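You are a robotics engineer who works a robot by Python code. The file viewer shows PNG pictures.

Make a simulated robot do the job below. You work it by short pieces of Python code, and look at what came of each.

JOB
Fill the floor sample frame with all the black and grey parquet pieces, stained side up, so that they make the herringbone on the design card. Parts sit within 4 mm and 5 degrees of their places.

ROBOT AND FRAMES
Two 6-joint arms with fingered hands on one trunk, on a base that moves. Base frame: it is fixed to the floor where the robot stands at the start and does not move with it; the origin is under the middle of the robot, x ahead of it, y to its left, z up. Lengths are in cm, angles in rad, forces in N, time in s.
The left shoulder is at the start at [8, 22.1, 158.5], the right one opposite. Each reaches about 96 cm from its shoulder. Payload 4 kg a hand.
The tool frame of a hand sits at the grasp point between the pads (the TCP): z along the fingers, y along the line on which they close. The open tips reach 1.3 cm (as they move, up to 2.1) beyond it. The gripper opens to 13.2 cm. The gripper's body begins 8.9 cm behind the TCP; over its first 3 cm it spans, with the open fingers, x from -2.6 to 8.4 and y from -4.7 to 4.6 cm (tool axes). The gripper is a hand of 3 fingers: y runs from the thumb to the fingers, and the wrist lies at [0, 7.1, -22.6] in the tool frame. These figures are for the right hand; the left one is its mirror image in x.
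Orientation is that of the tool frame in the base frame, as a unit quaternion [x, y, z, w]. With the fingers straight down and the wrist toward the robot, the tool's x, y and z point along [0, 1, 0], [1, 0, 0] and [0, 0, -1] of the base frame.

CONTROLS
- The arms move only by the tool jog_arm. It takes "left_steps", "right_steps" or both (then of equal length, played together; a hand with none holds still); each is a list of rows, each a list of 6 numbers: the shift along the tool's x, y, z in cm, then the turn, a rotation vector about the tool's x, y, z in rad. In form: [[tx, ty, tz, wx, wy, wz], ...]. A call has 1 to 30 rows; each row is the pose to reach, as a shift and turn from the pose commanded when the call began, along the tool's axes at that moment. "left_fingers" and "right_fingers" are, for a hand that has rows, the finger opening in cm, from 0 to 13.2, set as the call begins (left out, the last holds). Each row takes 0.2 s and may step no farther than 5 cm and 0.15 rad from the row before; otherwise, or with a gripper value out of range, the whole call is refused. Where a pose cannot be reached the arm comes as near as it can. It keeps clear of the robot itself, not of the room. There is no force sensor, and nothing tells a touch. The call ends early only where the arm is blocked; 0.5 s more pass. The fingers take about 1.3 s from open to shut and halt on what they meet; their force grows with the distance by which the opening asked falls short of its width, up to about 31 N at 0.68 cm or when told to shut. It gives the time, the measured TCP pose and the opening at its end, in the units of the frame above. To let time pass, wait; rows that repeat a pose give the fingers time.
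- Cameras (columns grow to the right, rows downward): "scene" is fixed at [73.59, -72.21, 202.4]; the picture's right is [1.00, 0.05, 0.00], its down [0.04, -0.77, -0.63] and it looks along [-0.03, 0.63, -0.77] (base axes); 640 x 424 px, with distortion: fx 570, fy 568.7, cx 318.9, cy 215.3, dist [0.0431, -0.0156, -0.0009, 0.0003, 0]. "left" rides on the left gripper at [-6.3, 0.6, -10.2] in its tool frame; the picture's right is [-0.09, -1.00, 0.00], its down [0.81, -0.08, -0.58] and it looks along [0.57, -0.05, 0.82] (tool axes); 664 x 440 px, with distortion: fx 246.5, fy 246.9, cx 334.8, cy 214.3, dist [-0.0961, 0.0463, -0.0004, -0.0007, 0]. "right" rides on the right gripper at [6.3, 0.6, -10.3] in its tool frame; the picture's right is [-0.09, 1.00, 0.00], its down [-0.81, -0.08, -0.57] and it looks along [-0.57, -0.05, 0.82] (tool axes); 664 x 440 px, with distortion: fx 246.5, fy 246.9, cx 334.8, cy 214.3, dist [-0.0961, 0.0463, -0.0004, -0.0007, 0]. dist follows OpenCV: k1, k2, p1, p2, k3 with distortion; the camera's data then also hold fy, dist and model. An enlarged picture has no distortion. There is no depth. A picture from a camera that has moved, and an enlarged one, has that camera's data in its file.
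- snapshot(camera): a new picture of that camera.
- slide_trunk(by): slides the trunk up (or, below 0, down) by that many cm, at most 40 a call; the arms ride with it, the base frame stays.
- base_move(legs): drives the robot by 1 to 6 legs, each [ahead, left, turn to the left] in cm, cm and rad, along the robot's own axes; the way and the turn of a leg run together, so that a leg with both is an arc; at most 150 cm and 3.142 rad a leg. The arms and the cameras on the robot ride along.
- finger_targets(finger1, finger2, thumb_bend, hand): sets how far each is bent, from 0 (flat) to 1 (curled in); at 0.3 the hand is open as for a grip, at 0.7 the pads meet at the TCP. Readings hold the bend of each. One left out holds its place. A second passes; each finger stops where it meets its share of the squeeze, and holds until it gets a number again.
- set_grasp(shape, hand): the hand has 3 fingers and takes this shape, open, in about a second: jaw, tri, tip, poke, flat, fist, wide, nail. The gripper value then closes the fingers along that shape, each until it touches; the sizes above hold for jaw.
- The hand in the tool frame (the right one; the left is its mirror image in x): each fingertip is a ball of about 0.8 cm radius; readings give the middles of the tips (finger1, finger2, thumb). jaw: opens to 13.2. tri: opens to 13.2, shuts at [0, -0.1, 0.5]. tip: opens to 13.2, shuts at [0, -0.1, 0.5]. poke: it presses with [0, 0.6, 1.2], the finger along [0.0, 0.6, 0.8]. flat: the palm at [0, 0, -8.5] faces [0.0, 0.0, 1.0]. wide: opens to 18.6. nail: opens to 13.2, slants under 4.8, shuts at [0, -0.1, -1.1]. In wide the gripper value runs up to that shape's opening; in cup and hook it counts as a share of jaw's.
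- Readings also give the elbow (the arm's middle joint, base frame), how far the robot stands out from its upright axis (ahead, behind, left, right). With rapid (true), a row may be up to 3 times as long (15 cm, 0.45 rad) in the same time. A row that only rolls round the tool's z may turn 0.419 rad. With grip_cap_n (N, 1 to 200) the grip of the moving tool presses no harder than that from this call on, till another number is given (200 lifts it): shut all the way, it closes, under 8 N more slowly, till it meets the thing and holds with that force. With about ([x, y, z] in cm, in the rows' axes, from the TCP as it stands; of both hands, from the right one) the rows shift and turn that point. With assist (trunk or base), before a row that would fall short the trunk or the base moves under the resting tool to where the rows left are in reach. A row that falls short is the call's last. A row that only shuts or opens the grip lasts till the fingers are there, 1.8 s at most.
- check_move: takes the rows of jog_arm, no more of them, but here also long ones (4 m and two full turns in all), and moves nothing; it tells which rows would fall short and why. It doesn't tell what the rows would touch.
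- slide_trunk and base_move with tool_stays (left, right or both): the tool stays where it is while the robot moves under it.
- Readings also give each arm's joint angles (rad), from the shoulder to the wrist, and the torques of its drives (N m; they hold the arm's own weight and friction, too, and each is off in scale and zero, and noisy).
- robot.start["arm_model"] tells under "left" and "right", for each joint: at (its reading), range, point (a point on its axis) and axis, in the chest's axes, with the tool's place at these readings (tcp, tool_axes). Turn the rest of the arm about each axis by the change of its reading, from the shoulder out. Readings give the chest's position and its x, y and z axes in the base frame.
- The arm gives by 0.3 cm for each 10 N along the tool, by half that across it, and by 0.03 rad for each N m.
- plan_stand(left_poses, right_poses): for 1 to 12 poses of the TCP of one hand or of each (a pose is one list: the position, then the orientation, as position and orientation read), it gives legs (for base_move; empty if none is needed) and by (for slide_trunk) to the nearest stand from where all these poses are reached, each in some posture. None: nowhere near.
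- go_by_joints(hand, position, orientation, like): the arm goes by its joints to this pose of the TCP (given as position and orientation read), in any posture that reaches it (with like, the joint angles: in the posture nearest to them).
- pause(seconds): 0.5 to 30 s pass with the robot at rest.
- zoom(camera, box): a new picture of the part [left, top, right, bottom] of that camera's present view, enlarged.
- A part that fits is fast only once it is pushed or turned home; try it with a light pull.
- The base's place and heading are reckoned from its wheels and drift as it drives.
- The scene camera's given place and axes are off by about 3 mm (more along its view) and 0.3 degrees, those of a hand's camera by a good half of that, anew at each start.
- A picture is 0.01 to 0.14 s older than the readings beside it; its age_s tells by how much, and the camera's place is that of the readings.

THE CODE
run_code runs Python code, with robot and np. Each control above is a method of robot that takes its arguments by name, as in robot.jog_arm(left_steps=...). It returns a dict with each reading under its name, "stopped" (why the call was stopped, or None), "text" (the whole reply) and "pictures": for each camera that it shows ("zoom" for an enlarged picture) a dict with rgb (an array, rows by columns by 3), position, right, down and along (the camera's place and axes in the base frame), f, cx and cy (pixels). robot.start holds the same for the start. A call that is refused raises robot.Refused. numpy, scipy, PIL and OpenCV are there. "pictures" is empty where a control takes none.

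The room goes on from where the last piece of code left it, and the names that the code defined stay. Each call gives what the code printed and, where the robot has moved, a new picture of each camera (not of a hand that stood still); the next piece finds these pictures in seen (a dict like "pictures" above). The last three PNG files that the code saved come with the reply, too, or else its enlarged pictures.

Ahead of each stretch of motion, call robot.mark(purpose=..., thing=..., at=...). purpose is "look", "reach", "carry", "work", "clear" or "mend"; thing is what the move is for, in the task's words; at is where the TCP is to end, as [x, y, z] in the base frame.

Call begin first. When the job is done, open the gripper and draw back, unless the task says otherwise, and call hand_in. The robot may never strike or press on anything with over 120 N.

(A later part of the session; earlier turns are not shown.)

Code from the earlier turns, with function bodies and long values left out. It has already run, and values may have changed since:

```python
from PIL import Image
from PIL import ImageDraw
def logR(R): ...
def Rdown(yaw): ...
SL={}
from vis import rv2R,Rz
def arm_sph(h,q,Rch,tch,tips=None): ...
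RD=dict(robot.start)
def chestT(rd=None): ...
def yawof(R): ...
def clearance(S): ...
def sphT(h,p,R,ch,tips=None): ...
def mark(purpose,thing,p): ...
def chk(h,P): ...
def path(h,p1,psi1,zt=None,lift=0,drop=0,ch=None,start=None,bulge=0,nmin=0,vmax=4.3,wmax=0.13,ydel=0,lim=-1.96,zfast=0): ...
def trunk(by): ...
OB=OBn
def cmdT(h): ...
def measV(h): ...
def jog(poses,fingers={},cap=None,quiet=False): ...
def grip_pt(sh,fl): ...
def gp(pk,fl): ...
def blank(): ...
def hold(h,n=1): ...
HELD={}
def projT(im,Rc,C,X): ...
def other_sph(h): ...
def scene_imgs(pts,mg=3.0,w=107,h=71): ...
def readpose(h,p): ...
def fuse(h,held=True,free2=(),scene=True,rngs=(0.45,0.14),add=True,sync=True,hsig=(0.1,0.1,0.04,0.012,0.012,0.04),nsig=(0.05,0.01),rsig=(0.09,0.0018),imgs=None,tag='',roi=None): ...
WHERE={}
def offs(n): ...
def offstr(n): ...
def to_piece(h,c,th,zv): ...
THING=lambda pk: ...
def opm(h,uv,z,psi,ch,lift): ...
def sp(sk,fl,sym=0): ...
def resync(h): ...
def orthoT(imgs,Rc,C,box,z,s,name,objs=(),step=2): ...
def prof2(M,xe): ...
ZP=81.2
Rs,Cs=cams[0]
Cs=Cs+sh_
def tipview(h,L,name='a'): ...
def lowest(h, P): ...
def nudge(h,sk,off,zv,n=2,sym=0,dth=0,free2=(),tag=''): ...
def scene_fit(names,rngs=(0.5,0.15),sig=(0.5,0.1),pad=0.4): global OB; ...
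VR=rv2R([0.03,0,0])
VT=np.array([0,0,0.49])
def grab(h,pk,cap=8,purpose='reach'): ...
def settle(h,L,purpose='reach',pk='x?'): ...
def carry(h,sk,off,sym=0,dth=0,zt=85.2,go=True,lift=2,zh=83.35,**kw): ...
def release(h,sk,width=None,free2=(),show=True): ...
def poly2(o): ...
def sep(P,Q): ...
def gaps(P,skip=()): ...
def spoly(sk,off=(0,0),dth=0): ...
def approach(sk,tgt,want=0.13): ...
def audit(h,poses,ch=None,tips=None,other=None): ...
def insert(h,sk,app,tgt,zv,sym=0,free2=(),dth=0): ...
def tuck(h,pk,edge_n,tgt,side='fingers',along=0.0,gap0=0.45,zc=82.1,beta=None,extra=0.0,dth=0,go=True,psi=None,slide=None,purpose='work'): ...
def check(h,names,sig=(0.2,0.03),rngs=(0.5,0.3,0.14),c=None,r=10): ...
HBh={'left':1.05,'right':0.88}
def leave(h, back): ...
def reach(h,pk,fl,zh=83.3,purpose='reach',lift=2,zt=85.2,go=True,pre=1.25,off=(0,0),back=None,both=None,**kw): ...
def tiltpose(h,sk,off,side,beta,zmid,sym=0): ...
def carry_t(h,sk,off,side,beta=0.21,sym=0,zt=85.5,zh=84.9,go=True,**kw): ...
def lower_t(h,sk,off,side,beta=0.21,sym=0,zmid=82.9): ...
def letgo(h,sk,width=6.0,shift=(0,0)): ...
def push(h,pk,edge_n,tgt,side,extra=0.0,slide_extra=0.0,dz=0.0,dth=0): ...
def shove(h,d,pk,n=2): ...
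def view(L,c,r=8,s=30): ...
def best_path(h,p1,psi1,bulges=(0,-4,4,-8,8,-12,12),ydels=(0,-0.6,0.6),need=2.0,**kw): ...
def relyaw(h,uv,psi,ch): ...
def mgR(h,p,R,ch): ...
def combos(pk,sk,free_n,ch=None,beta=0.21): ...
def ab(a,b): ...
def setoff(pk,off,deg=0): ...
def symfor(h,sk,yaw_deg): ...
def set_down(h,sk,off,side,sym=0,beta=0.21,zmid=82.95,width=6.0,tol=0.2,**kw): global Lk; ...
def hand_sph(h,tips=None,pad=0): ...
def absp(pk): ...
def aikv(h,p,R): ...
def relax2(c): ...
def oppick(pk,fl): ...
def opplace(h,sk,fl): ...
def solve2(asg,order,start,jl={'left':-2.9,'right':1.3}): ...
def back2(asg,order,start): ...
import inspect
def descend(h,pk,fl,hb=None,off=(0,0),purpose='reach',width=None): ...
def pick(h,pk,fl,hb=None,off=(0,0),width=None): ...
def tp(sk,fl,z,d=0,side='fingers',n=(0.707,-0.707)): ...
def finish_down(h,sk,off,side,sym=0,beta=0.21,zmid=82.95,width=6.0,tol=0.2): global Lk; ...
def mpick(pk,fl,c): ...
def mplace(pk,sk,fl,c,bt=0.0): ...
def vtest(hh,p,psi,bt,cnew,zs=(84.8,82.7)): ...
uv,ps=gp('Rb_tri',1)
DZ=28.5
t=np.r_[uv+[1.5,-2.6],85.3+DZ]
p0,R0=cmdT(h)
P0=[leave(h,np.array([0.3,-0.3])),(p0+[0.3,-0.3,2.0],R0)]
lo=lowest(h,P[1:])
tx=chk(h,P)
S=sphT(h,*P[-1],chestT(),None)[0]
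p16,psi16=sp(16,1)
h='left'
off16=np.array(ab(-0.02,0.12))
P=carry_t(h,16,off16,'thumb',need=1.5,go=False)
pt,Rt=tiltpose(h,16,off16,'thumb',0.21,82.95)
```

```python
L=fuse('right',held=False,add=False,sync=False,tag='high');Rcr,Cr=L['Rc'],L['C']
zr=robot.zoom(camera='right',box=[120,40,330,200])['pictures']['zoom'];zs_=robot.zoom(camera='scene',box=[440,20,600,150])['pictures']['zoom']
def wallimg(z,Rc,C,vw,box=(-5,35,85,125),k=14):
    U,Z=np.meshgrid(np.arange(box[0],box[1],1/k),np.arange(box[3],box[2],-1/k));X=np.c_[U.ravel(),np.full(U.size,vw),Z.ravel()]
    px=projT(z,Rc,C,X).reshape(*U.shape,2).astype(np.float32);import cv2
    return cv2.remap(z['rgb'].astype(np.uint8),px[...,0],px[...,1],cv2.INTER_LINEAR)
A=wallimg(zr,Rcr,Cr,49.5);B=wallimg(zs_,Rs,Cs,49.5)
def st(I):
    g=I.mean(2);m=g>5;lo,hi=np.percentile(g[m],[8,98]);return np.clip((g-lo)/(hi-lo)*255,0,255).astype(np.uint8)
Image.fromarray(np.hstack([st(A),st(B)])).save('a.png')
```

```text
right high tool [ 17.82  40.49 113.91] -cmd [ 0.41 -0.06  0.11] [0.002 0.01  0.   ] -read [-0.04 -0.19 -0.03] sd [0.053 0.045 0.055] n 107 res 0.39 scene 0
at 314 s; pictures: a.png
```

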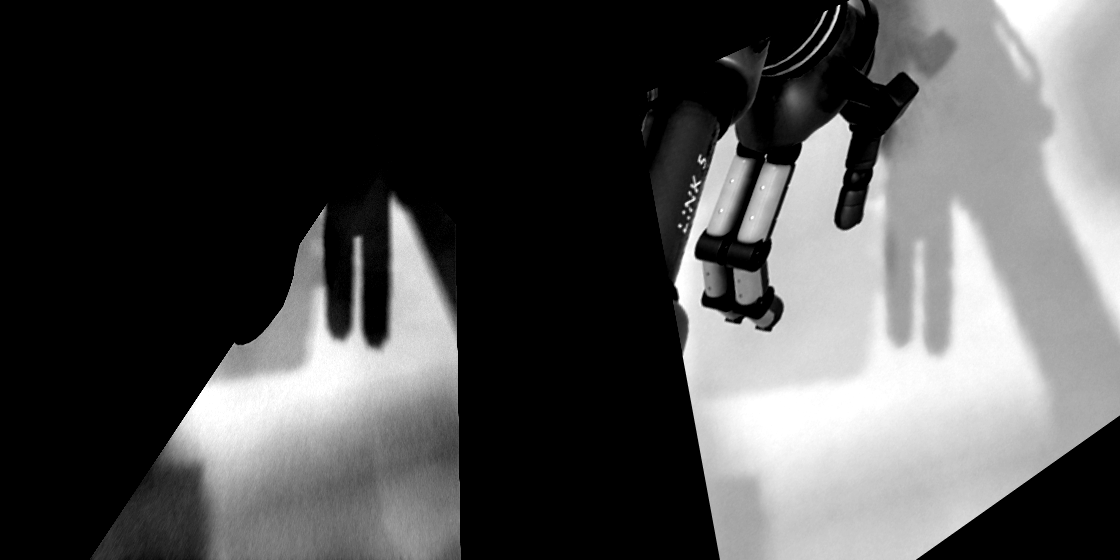

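```python
src=inspect.getsource(clearance).replace("(48-P[:,1]-r)","(49.8-P[:,1]-r)");exec(src)
h='left';L=carry_t(h,16,off16,'thumb',need=1.5)
L=lower_t(h,16,off16,'thumb',zmid=82.92);o=L['objs']['Lg_st1'];print(gaps(poly2(o)));view(L,np.r_[SL[16]['c'],82.5],8)
```

```text
path {'n': 23.0, 'mg': 0.28, 'dq': 0.16, 'tilt': 0.0, 'q3': 1.57, 'q2': -0.43, 'card': 19.29, 'wall': 42.05, 'box': 40.59, 'card2': 50.27, 'arm': 16.54} bulge 12 0
low 0.66 every row is in reach {'n': 8.0, 'mg': 0.53, 'dq': 0.21, 'tilt': 0.21, 'q3': 1.76, 'q2': -0.43, 'card': 20.87, 'wall': 43.33, 'box': 56.37, 'card2': 49.55} down 0.74
  w 4.32
left hover tool [ 10.2  -10.21  84.93] -cmd [-0.17  0.04  0.03] [ 0.005  0.001 -0.001] -read [-0.12 -0.03  0.02] sd [0.007 0.009 0.011] n 214 res 0.27 scene 47 0.29
  held [1.26 0.21 0.94] slip [-0.04 -0.06 -0.01] [ 0.005  0.003 -0.003] | piece [   9.019  -10.81  -134.799] z 84.04 up [ 0.145 -0.141] sd [0.017 0.013 0.024]
left down tool [ 10.33 -10.1   82.82] -cmd [ 0.03  0.14 -0.1 ] [-0.003 -0.008  0.002] -read [-0.12  0.06  0.03] sd [0.006 0.008 0.009] n 239 res 0.23 scene 35 0.65
  held [1.26 0.2  0.95] slip [ 0.   -0.01  0.  ] [ 0.003  0.    -0.   ] | piece [   9.163  -10.709 -134.796] z 81.93 up [ 0.134 -0.131] sd [0.016 0.013 0.024]
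  OFF [0.11 0.23] w 4.32
{7: np.float64(0.4187646301343051), 15: np.float64(0.13694103042600503), 'F': np.float64(0.255445519372433)}
at 320 s; pictures: scene, left, a.png
```

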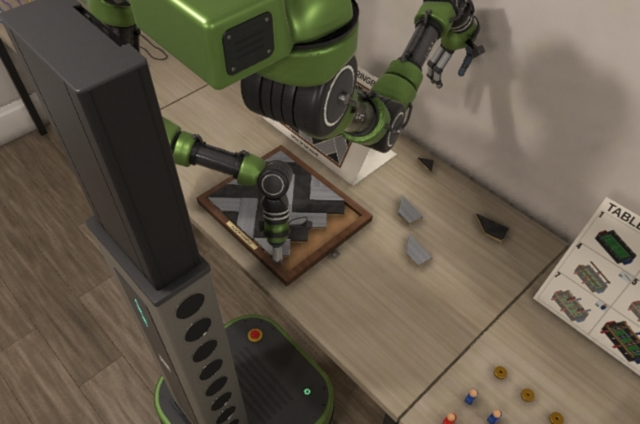

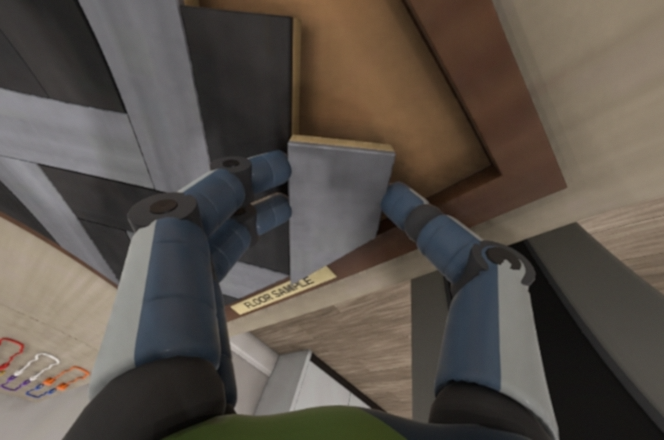

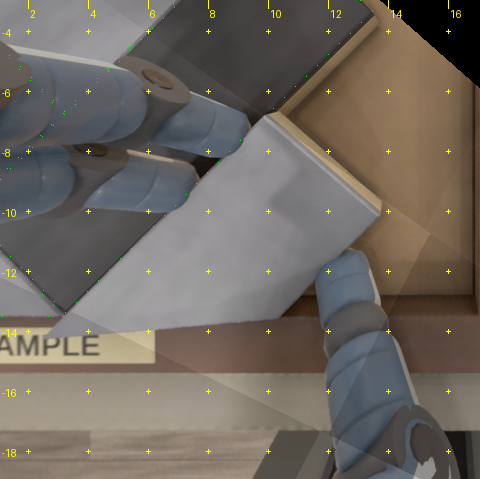

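```python
p0,R0=cmdT(h);t=p0+np.r_[ab(-0.02,-0.28),0];mark('carry',THING('Lg_st1'),t);jog({h:[(t,R0)]},quiet=True)
L=fuse(h,tag='slid');o=L['objs']['Lg_st1'];g=gaps(poly2(o));print(np.round(o['t'][:2]-SL[16]['c'],2),g)
if min(g.values())>-0.02: L=letgo(h,16,5.3);print(offs('Lg_st1'),absp('Lg_st1'))
view(L,np.r_[SL[16]['c'],82.5],8)
```

```text
left slid tool [ 10.07 -10.24  82.86] -cmd [-0.05  0.05  0.04] [-0.  0.  0.] -read [-0.07 -0.01  0.03] sd [0.006 0.009 0.009] n 220 res 0.23 scene 32 0.23
  held [1.25 0.2  0.98] slip [-0.01  0.    0.04] [-0.002 -0.026  0.003] | piece [   8.907  -10.832 -135.256] z 81.94 up [ 0.118 -0.15 ] sd [0.019 0.013 0.024]
[-0.14  0.1 ] {7: np.float64(0.1587097519430376), 15: np.float64(0.07542587929776445), 'F': np.float64(0.17057706785775117)}
left let go tool [ 10.08 -10.23  82.89] -cmd [0.01 0.01 0.02] [0. 0. 0.] -read [-0.07 -0.01  0.03] sd [0.006 0.009 0.009] n 195 res 0.14 scene 23 0.39
   Lg_st1 16 moved [ 0.081 -0.001] -0.51 sd [0.012 0.014] OFF [-0.06  0.1  -0.64] n 35 23
  edge residuals [-0.003  0.002  0.005] {7: 0.24, 15: 0.09, 'F': 0.16}
[-0.06284244  0.103109   -0.64218529] (np.float64(-0.11734539091089838), np.float64(0.028472756991070897))
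at 322 s; pictures: scene, left, a.png
```

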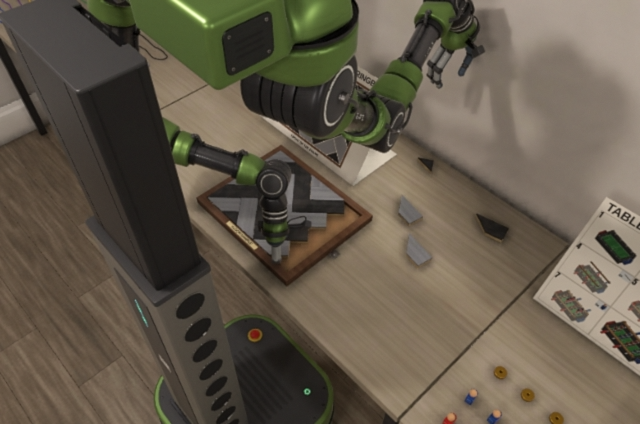

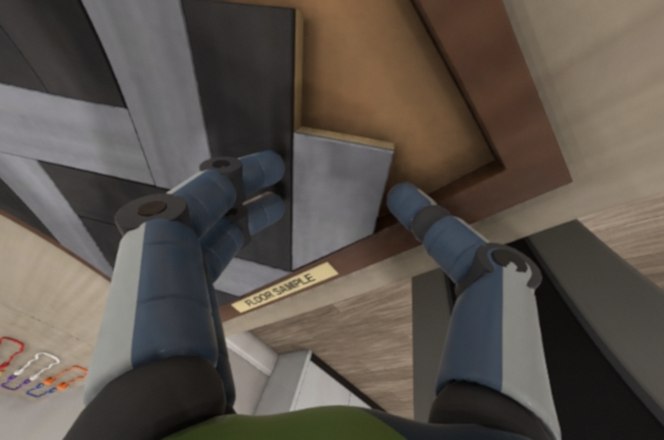

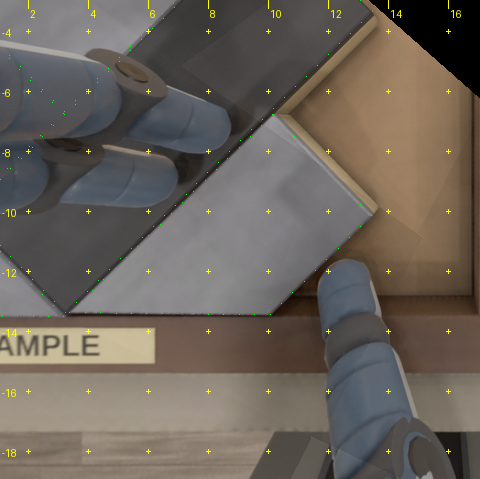

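```python
h='left';uv,ps=gp('Lb_big',1);t=np.r_[uv+[-1.2,-1.6],85.3+DZ]
p0,R0=cmdT(h);P0=[(p0+[-0.15,0.15,0.6],R0),(p0+[-0.2,0.2,2.2],R0)]
best=None
for zf in (0,8,12):
    P=P0+best_path(h,t,ps,lift=0,drop=0,wmax=0.14,start=P0[-1],need=5,zfast=zf,bulges=(0,6,12,18));print(zf,lowest(h,P[1:]),chk(h,P),len(P))
    if zf==0: Pk=P
for p,R in Pk[::3]+[Pk[-1]]: print(np.round(p,1),round(np.degrees(yawof(R))),np.round(sphT(h,p,R,chestT(),None)[1],2))
ch=chestT()
for hh,(p,R) in (('left',Pk[-1]),('right',measV('right'))):
    print(hh,[ (dz,{k:v for k,v in audit(hh,[(p-[0,0,dz],R)],ch=(ch[0],ch[1]-[0,0,dz]),tips=RD[hh+'_fingertips']).items() if k in('mg','card','wall','box')}) for dz in (0,10,18,22,25,28.5)])
blank()
```

```text
path {'n': 20.0, 'mg': 0.21, 'dq': 0.23, 'tilt': 0.15, 'q3': 0.81, 'q2': -0.41, 'card': 4.14, 'wall': 2.75, 'box': 12.92, 'card2': 50.5, 'arm': 15.71} bulge 0 0
0 0.9756023744376847 every row is in reach 22
path {'n': 28.0, 'mg': 0.0, 'dq': 0.19, 'tilt': 0.16, 'q3': 0.81, 'q2': -0.47, 'card': 6.88, 'wall': 2.75, 'box': 12.92, 'card2': 50.38, 'arm': 12.93} bulge 0 0.6
8 0.9756023744376847 every row is in reach 30
path {'n': 21.0, 'mg': 0.06, 'dq': 0.22, 'tilt': 0.15, 'q3': 0.81, 'q2': -0.44, 'card': 6.85, 'wall': 2.75, 'box': 12.92, 'card2': 50.47, 'arm': 14.28} bulge 0 0
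12 0.9756023744376847 every row is in reach 23
[  9.9 -10.1  83.5] 135 [-0.94 -0.37  1.72  0.48 -1.29  1.62]
[ 7.4 -7.7 85.8] 141 [-0.68 -0.41  1.81  0.58 -1.4   1.48]
[-1.8  0.7 89.3] 162 [-0.06 -0.35  1.86  0.65 -1.66  1.35]
[-11.3   9.5  95. ] -175 [ 0.27 -0.17  1.88  0.68 -1.78  1.52]
[-20.8  18.2 101.7] -153 [ 0.44  0.08  1.8   0.69 -1.78  1.8 ]
[-30.3  26.9 107.9] -131 [ 0.53  0.37  1.59  0.63 -1.67  2.08]
[-39.7  35.6 112.2] -109 [ 0.58  0.69  1.19  0.5  -1.43  2.31]
[-45.1  40.6 113.8] -96 [ 0.59  0.92  0.81  0.43 -1.2   2.42]
[-45.1  40.6 113.8] -96 [ 0.59  0.92  0.81  0.43 -1.2   2.42]
left [(0, {'mg': 0.58, 'card': 10.71, 'wall': 2.75, 'box': 12.92}), (10, {'mg': 0.58, 'card': 7.39, 'wall': 2.75, 'box': 12.89}), (18, {'mg': 0.58, 'card': 5.85, 'wall': 2.75, 'box': 12.89}), (22, {'mg': 0.58, 'card': 4.87, 'wall': 2.75, 'box': 12.89}), (25, {'mg': 0.58, 'card': 5.27, 'wall': 2.75, 'box': 12.89}), (28.5, {'mg': 0.58, 'card': 4.23, 'wall': 2.75, 'box': 12.89})]
right [(0, {'mg': 0.36, 'card': 11.58, 'wall': 2.76, 'box': 78.44}), (10, {'mg': 0.36, 'card': 8.06, 'wall': 2.76, 'box': 77.55}), (18, {'mg': 0.36, 'card': 8.1, 'wall': 2.76, 'box': 77.51}), (22, {'mg': 0.36, 'card': 7.29, 'wall': 2.76, 'box': 77.51}), (25, {'mg': 0.36, 'card': 5.89, 'wall': 2.76, 'box': 77.51}), (28.5, {'mg': 0.36, 'card': 4.59, 'wall': 2.76, 'box': 77.51})]
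at 322 s; pictures: scene
```

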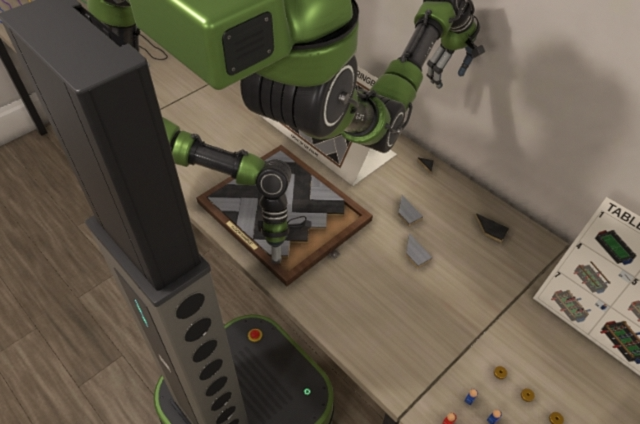

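```python
P=P0+best_path(h,t,ps,lift=0,drop=0,wmax=0.14,start=P0[-1],need=5,zfast=12,bulges=(0,6,12,18));assert chk(h,P)=='every row is in reach'
mark('reach',THING('Lb_big'),t);jog({h:P})
ch=chestT()
for hh in ('left','right'):
    p,R=measV(hh);S=sphT(hh,p-[0,0,DZ+4.5],R,(ch[0],ch[1]-[0,0,DZ]),None)[0];print(hh,np.round(p,1),'arm low',np.round((S[-13:,2]-S[-13:,3]).min(),1))
```

```text
path {'n': 21.0, 'mg': 0.06, 'dq': 0.22, 'tilt': 0.15, 'q3': 0.81, 'q2': -0.44, 'card': 6.85, 'wall': 2.75, 'box': 12.92, 'card2': 50.47, 'arm': 14.28} bulge 0 0
left t 327.7 read [-44.98  40.25 114.02] yaw -95.9 -cmd [ 0.14 -0.31  0.22] [0.001 0.002 0.001] w 5.2 [[-1.18, 3.55, 0.56], [1.23, 3.47, 0.47], [-0.1, -3.48, 0.4]] zc 155.31
left [-45.   40.2 114. ] arm low 99.1
right [ 17.8  40.6 113.9] arm low 91.8
at 328 s; pictures: scene, left
```

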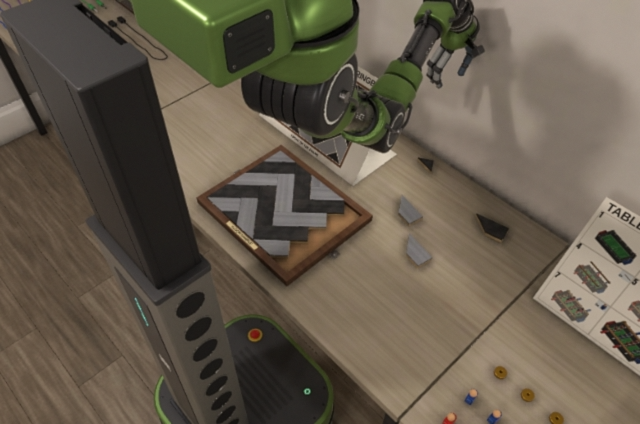

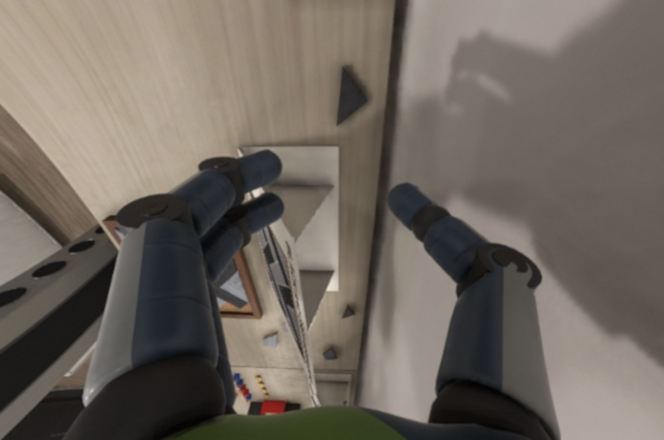

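```python
scene_fit(['Rb_trap','Rg_tri','Rg_st3','Rb_rect2','Lg_rect2','Rb_rect1','Lg_st1'],(0.25,0.12),(0.08,0.012))
pts=np.array([[u,v,82.] for u in (-19,19) for v in (-15,15)])
orthoT(scene_imgs(pts,1),Rs,Cs,(-19,19,-15.5,15.5),ZP+1.26,30,'b',[OB[n] for n in WHERE],2)
L=fuse('left',held=False,add=False,sync=False,tag='high');z=robot.zoom(camera='left',box=[130,100,530,440])['pictures']['zoom']
I=Image.fromarray(z['rgb'].astype(np.uint8));d=ImageDraw.Draw(I)
for u in (-35.7,6.5):
    for x,y in projT(z,L['Rc'],L['C'],np.array([[u,21+0.5*s,80.1+0.866*s] for s in np.linspace(0,30.4,20)])): d.ellipse([x-1.5,y-1.5,x+1.5,y+1.5],fill=(255,0,0))
I.save('a.png')
```

```text
Rb_trap [ -2.81   9.31 -45.  ] moved [0. 0. 0.] n 0 sd [0.08 0.08] res 0.09 OFF [-0.1   0.03  0.  ]
Rg_tri [ -0.    12.48 180.  ] moved [0. 0. 0.] n 0 sd [0.08 0.08] res 0.09 OFF [0.   0.03 0.  ]
Rg_st3 [ 4.46 11.   45.  ] moved [0. 0. 0.] n 0 sd [0.08 0.08] res 0.09 OFF [-0.06  0.06  0.  ]
Rb_rect2 [   6.62    6.88 -135.03] moved [-0.01  0.02  0.03] n 28 sd [0.025 0.032] res 0.09 OFF [-0.17  0.09 -0.03]
Lg_rect2 [ 6.6600e+00  7.0000e-02 -1.3522e+02] moved [ 0.02  0.01 -0.09] n 35 sd [0.025 0.025] res 0.09 OFF [-0.13  0.07 -0.22]
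Rb_rect1 [ 6.66 -6.64 44.69] moved [-0.05  0.03  0.17] n 36 sd [0.024 0.024] res 0.09 OFF [-0.13  0.15 -0.31]
Lg_st1 [   8.93  -10.79 -135.63] moved [-0.06  0.04  0.01] n 36 sd [0.014 0.015] res 0.09 OFF [-0.12  0.14 -0.63]
left high tool [-45.06  40.17 114.05] -cmd [ 0.05 -0.38  0.25] [-0.002  0.003  0.001] -read [-0.04 -0.17 -0.01] sd [0.058 0.052 0.089] n 31 res 0.57 scene 0
at 328 s; pictures: b.png, a.png
```

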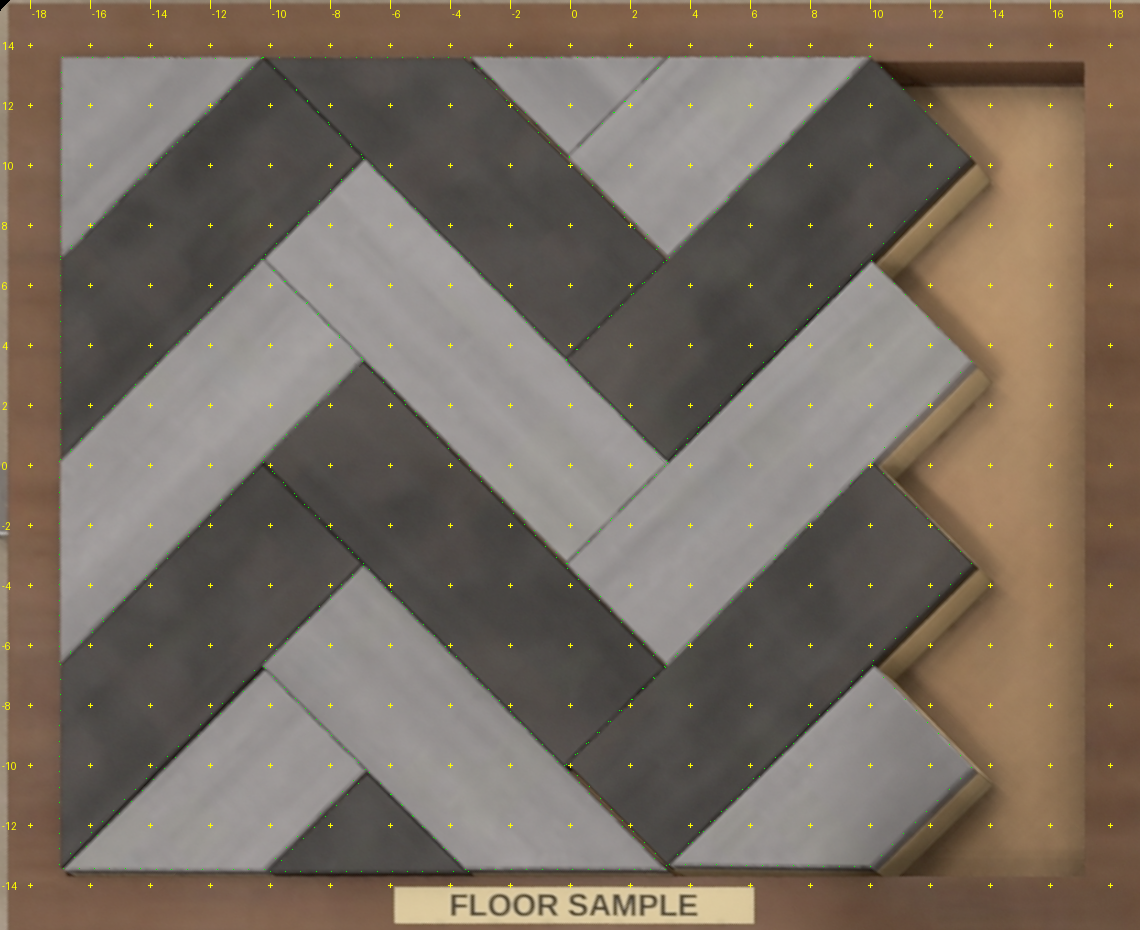

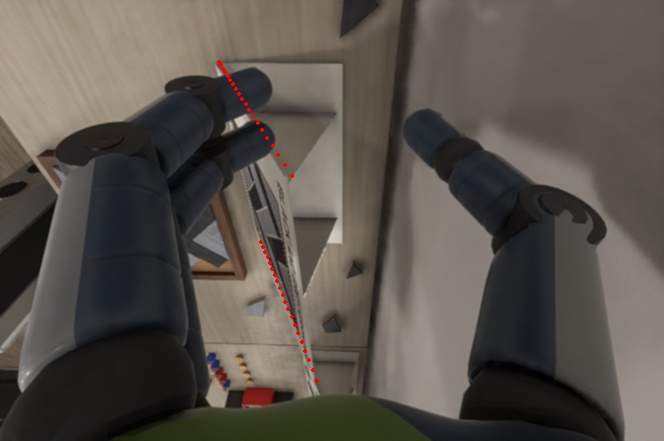

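```python
mark('reach',THING('Rb_tri'),cmdT('right')[0]-[0,0,DZ]);r=trunk(-DZ);print(r['stopped'])
Lr=fuse('right',held=False,tag='low');Ll=fuse('left',held=False,tag='low')
orthoT(Lr['imgs'],Lr['Rc'],Lr['C'],(8,24,36,52),81.26,40,'a',[OB['Rb_tri']],2);orthoT(Ll['imgs'],Ll['Rc'],Ll['C'],(-52,-36,35,51),81.26,40,'b',[OB['Lb_big']],2)
```

```text
left t 331.5 read [-44.84  40.38  85.53] yaw -95.9 -cmd [ 0.27 -0.17  0.21] [0.001 0.002 0.001] w 5.2 [[-1.18, 3.55, 0.56], [1.23, 3.47, 0.47], [-0.1, -3.48, 0.4]] zc 126.83
right t 331.5 read [17.8  40.67 85.61] yaw -102.6 -cmd [0.39 0.11 0.29] [0.004 0.009 0.002] w 5.99 [[1.22, 3.77, 0.48], [-1.08, 3.79, 0.41], [-0.04, -3.81, 0.41]] zc 126.83
None
right low tool [17.75 40.45 85.58] -cmd [ 0.34 -0.11  0.26] [0.002 0.008 0.   ] -read [-0.08 -0.19 -0.01] sd [0.016 0.014 0.021] n 93 res 0.15 scene 0 
left low tool [-45.    40.17  85.65] -cmd [ 0.11 -0.39  0.33] [-0.     0.003  0.001] -read [-0.09 -0.17  0.05] sd [0.019 0.01  0.035] n 95 res 0.24 scene 0
at 332 s; pictures: scene, right, left, a.png, b.png
```

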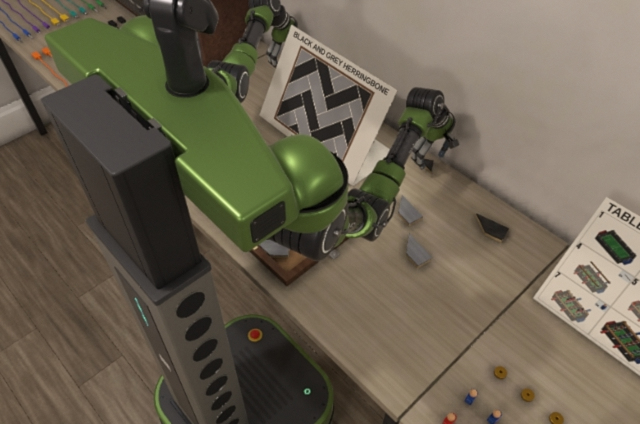

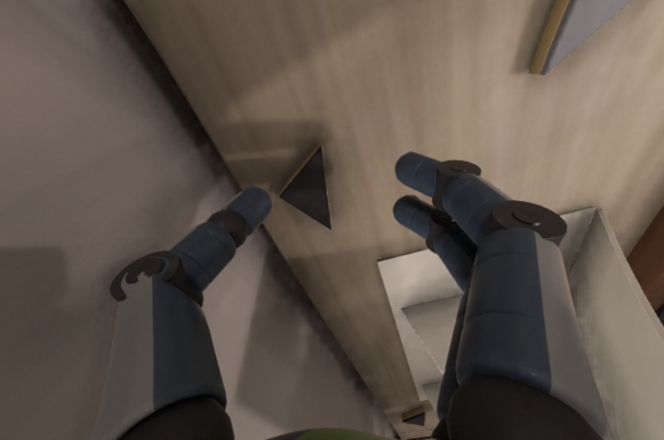

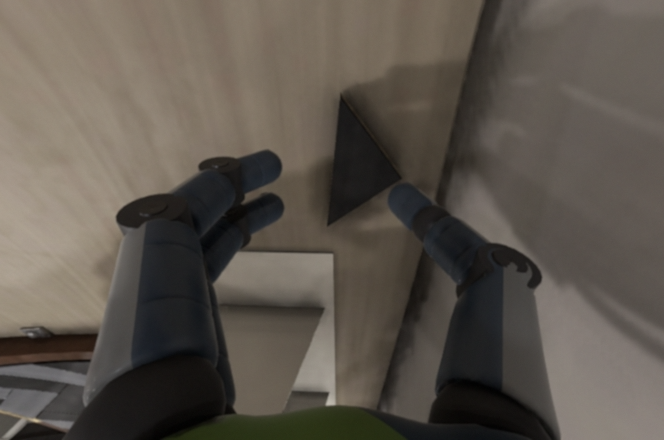

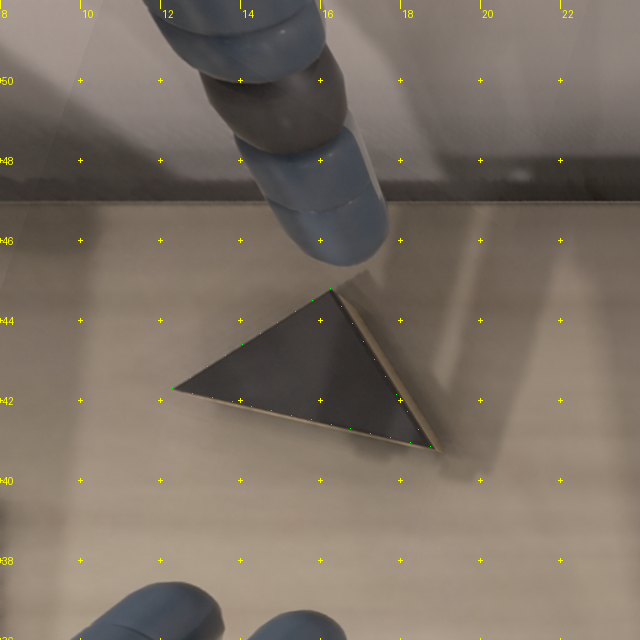

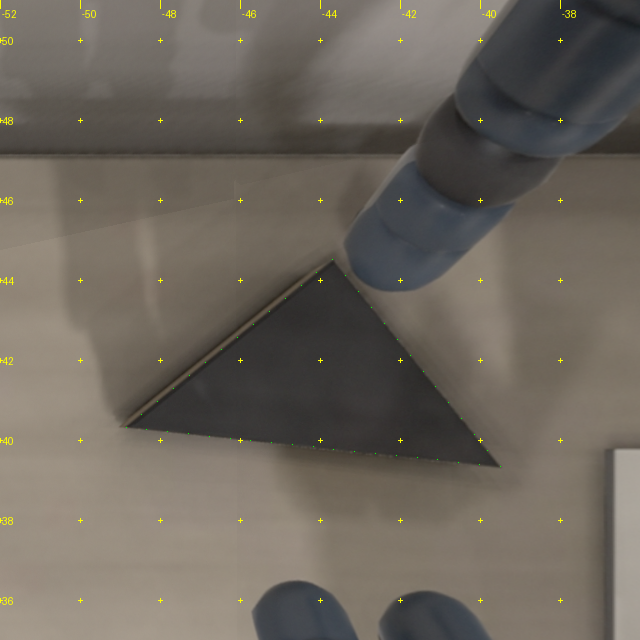

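```python
PP={};TG={}
for hh,pk in (('right','Rb_tri'),('left','Lb_big')):
    uv,ps=gp(pk,1);t=np.r_[uv+0.1*np.array([np.cos(ps),np.sin(ps)]),80+HBh[hh]+0.03];p0,R0=cmdT(hh);v=logR(Rdown(ps)@R0.T);TG[hh]=(t,Rdown(ps))
    PP[hh]=[(np.r_[p0[:2]+(t[:2]-p0[:2])*a,p0[2]+(t[2]-p0[2])*b],rv2R(v*a)@R0) for a,b in ((0.25,0.08),(0.7,0.25),(1,0.45),(1,0.7),(1,0.92),(1,1))]
    w=grip_pt(OB[pk]['sh'],1)[1]+0.95;print(hh,w,chk(hh,PP[hh]),audit(hh,PP[hh],tips=[[1.2,w/2+.8,.5],[-1.2,w/2+.8,.5],[0,-w/2-.9,.4]]))
mark('reach','black triangles',TG['right'][0]);jog(PP,{'right':4.25,'left':5.65})
for hh in ('right','left'):
    L=fuse(hh,held=False,tag='at piece');t,R=TG[hh];L['err']=R.T@(L['p']-t);print('  off grip',np.round(L['err'],2),'tilt',np.round(logR(R.T@L['R']),3));globals()['L'+hh[0]]=L;tipview(hh,L,'a' if hh=='right' else 'b')
```

```text
right 4.247544007200504 every row is in reach {'n': 6.0, 'mg': 0.37, 'dq': 0.09, 'tilt': 0.01, 'q3': 1.01, 'q2': 0.69, 'card': 1.71, 'wall': 0.41, 'box': 75.2, 'card2': 32.01}
left 5.653431457505076 every row is in reach {'n': 6.0, 'mg': 0.57, 'dq': 0.06, 'tilt': 0.0, 'q3': 0.62, 'q2': 0.91, 'card': 1.79, 'wall': 1.22, 'box': 13.3, 'card2': 76.48}
right t 333.3 read [15.9  43.38 80.93] yaw -102.6 -cmd [0.01 0.32 0.02] [ 0.002 -0.004  0.002] w 4.25 [[1.22, 2.86, 0.55], [-1.21, 2.86, 0.49], [0.02, -2.96, 0.35]] zc 126.86
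left t 333.3 read [-43.86  42.21  80.8 ] yaw -95.8 -cmd [ 0.06  0.15 -0.28] [-0.002  0.003  0.003] w 5.58 [[-1.27, 3.59, 0.52], [1.14, 3.59, 0.6], [0.0, -3.67, 0.37]] zc 126.86
right at piece tool [15.88 43.12 80.84] -cmd [-0.01  0.06 -0.07] [ 0.002 -0.005  0.001] -read [-0.09 -0.28 -0.05] sd [0.021 0.008 0.033] n 62 res 0.20 scene 0 
  off grip [-0.02 -0.06  0.07] tilt [ 0.003  0.004 -0.001]
left at piece tool [-43.9   41.97  80.91] -cmd [ 0.02 -0.08 -0.17] [-0.001  0.003  0.003] -read [-0.04 -0.2   0.05] sd [0.015 0.005 0.022] n 89 res 0.13 scene 0 
  off grip [0.03 0.08 0.17] tilt [-0.002 -0.002 -0.003]
at 333 s; pictures: scene, right, left, a.png, b.png
```

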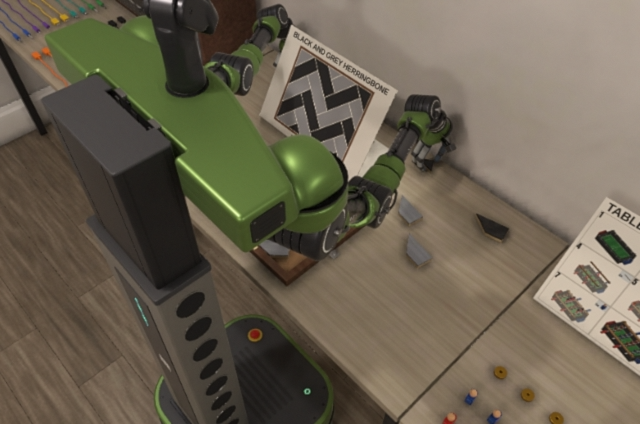

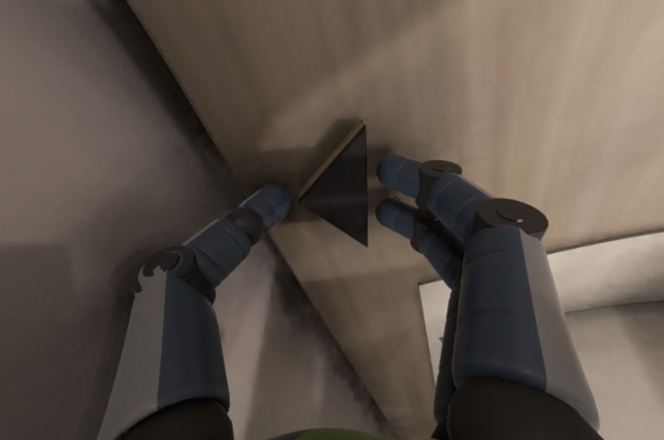

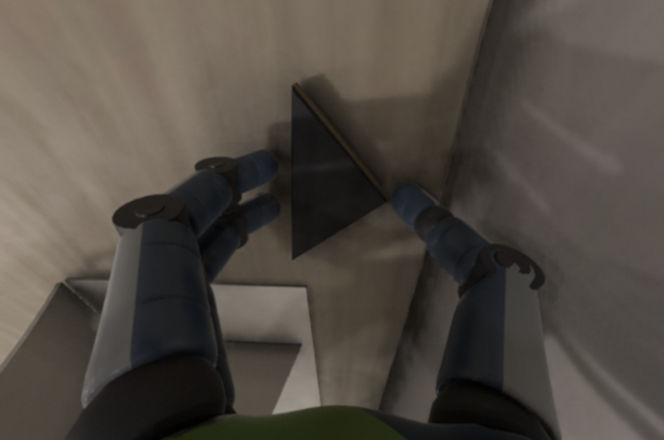

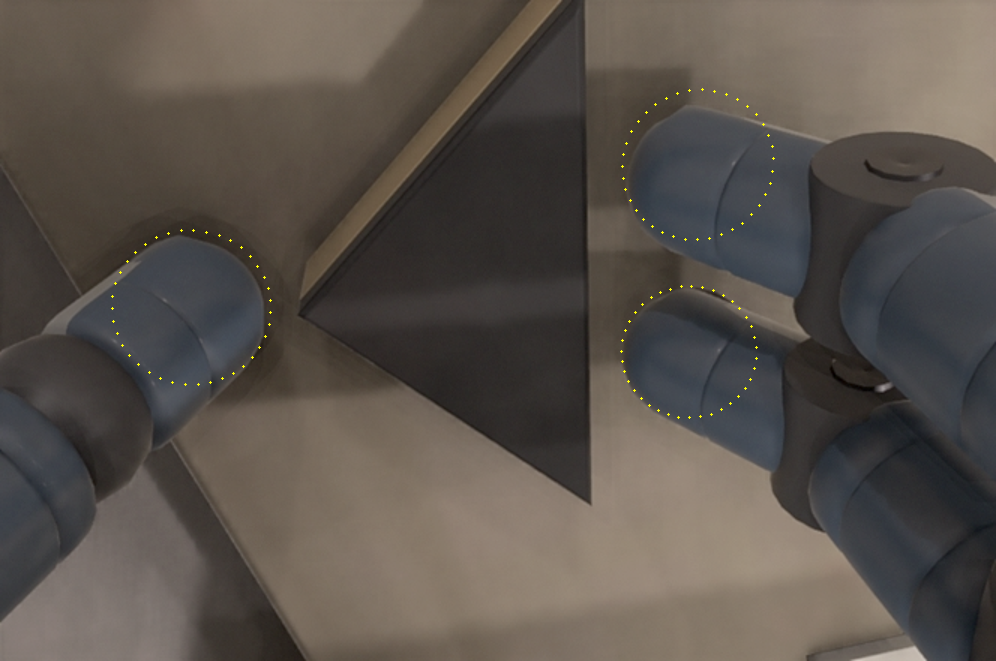

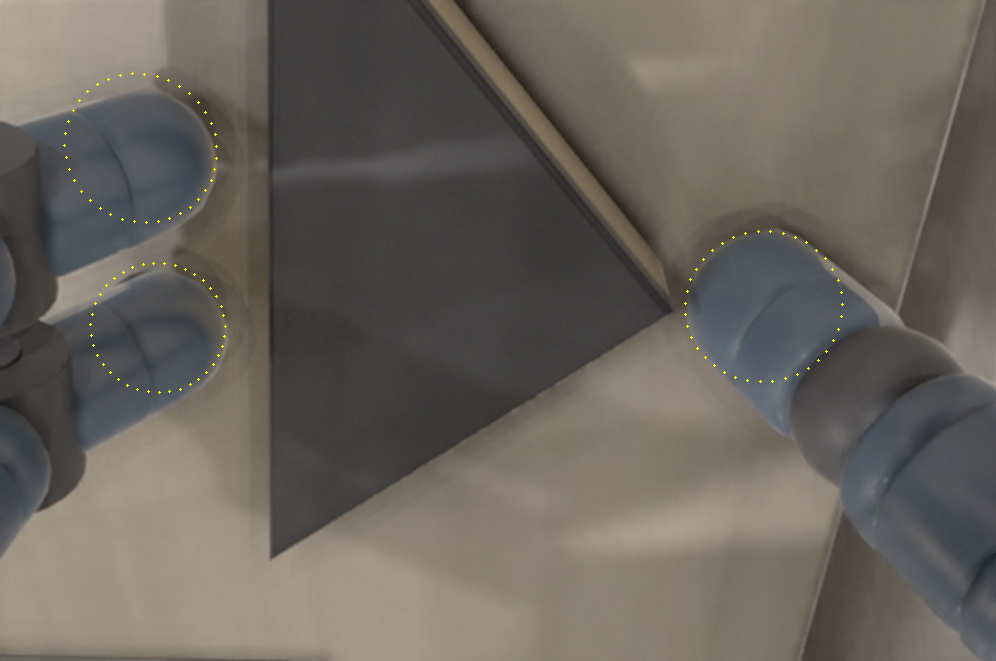

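```python
for hh,pk in (('right','Rb_tri'),('left','Lb_big')):
    p,R=cmdT(hh);o=OB[pk];HELD[hh]=dict(pk=pk,R=R.T@o['R'],t=R.T@(o['t']+[0,0,0.02]-p))
mark('reach','black triangles',cmdT('right')[0]);jog({'right':hold('right'),'left':hold('left')},{'right':0,'left':0},cap=8,quiet=True)
for hh in ('right','left'):
    L=fuse(hh,hsig=(0.15,0.25,0.04,0.006,0.004,0.04),rsig=(0.2,0.0018),tag='gripped',add=False);print('  w',RD[hh+'_grip_width'],RD[hh+'_fingertips']);tipview(hh,L,'a' if hh=='right' else 'b')
```

```text
right gripped tool [15.77 43.3  80.89] -cmd [-0.11  0.18  0.06] [0.001 0.    0.001] -read [-0.19 -0.1   0.01] sd [0.079 0.128 0.143] n 51 res 0.17 scene 19 0.51
  held [0.02 0.57 0.81] slip [-0.    0.05 -0.01] [ 0.001 -0.     0.01 ] | piece [ 15.67   42.75  -13.273] z 80.09 up [ 0.    -0.002] sd [0.079 0.129 0.144]
  w 2.99 [[1.24, 2.3, 0.53], [-1.16, 2.29, 0.49], [-0.03, -2.31, 0.43]]
left gripped tool [-43.89  42.2   80.86] -cmd [ 0.01  0.22 -0.05] [ 0.001 -0.001 -0.001] -read [0. 0. 0.] sd [0.2 0.2 0.2] n 76 res 0.37 scene 0 
  held [0.03 0.83 0.88] slip [ 0.05  0.21 -0.01] [ 0.003 -0.001  0.002] | piece [-43.948  41.37   -6.177] z 79.98 up [-0.    -0.003] sd [0.201 0.2   0.201]
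  w 4.37 [[-1.17, 2.96, 0.47], [1.26, 3.04, 0.53], [-0.08, -2.92, 0.26]]
at 335 s; pictures: scene, right, left, a.png, b.png
```

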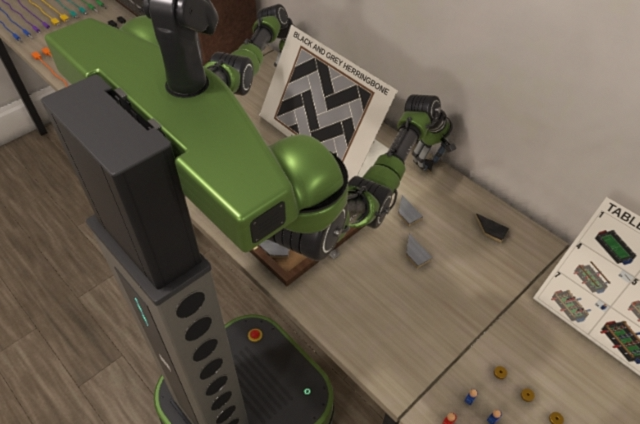

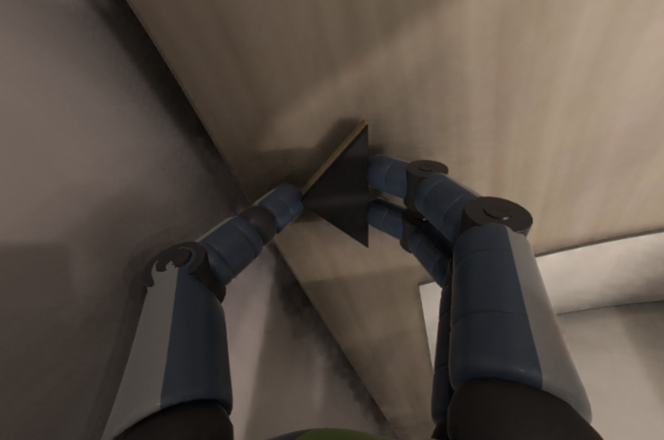

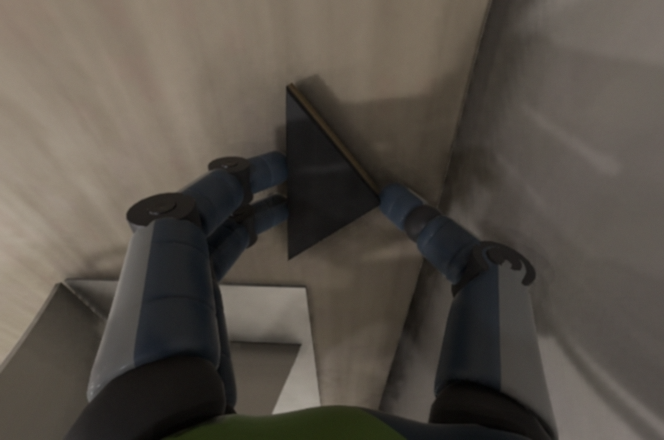

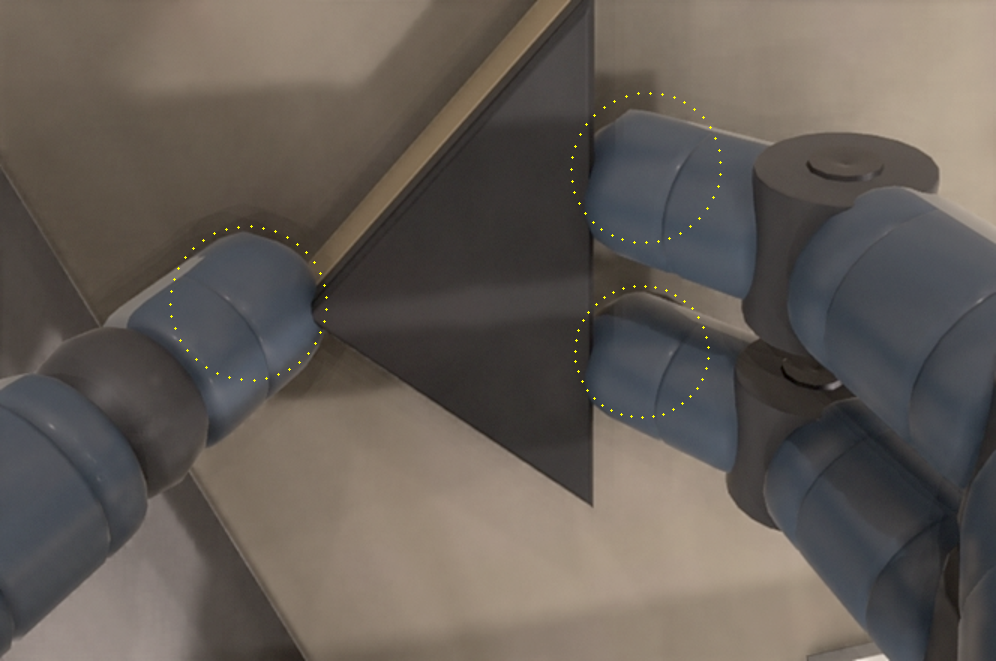

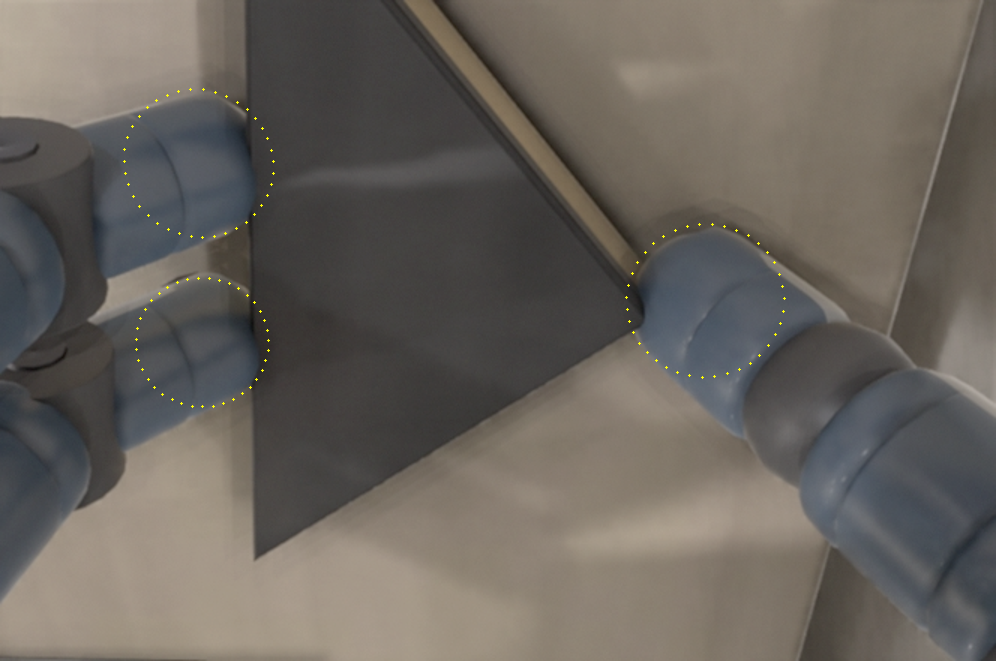

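```python
mark('carry','black triangles',cmdT('right')[0]+[0,0,24.3]);r=trunk(24.3);print(r['stopped'])
for hh in ('right','left'):
    L=fuse(hh,rsig=(0.15,0.0018),tag='lifted',add=False);print('  w',RD[hh+'_grip_width'])
print(np.round(chestT()[1],1));blank()
```

```text
left t 338.3 read [-43.93  42.34 105.12] yaw -95.9 -cmd [-0.04  0.15 -0.02] [-0.    -0.001 -0.001] w 4.32 [[-1.17, 2.96, 0.47], [1.26, 3.04, 0.53], [0.03, -3.0, 0.35]] zc 151.14
right t 338.3 read [ 15.95  43.36 104.93] yaw -102.6 -cmd [ 0.18  0.06 -0.24] [-0.001  0.     0.   ] w 2.99 [[1.24, 2.3, 0.53], [-1.16, 2.29, 0.49], [-0.03, -2.31, 0.43]] zc 151.14
None
right lifted tool [ 15.89  43.13 104.94] -cmd [ 0.12 -0.17 -0.23] [-0.003  0.    -0.002] -read [-0.09 -0.18 -0.02] sd [0.032 0.041 0.042] n 107 res 0.22 scene 29 0.08
  held [0.03 0.56 0.8 ] slip [ 0.01 -0.   -0.  ] [ 0.004 -0.     0.001] | piece [ 15.797  42.576 -13.415] z 104.14 up [ 0.    -0.003] sd [0.033 0.043 0.041]
  w 2.99
Traceback (most recent call last):
  File "code146", line 3, in <module>
    L=fuse(hh,rsig=(0.15,0.0018),tag='lifted',add=False);print('  w',RD[hh+'_grip_width'])
  File "code44", line 31, in fuse
    pts=np.vstack([np.c_[ob[n]['poly'],np.ones(len(ob[n]['poly']))]@ob[n]['R'].T+ob[n]['t'] for n in want]);simgs=scene_imgs(pts,1.0)
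                                                                                                                  ~~~~~~~~~~^^^^^^^^^
  File "code44", line 8, in scene_imgs
    return [robot.zoom(camera='scene',box=[int(x),int(y),int(x)+w,int(y)+h])['pictures']['zoom'] for x in xs for y in ys]
            ~~~~~~~~~~^^^^^^^^^^^^^^^^^^^^^^^^^^^^^^^^^^^^^^^^^^^^^^^^^^^^^^
Refused: -24 is not a number from 0 to 424
at 338 s; pictures: scene, right, left, 2050_zoom.png, 2051_zoom.png, 2052_zoom.png
```

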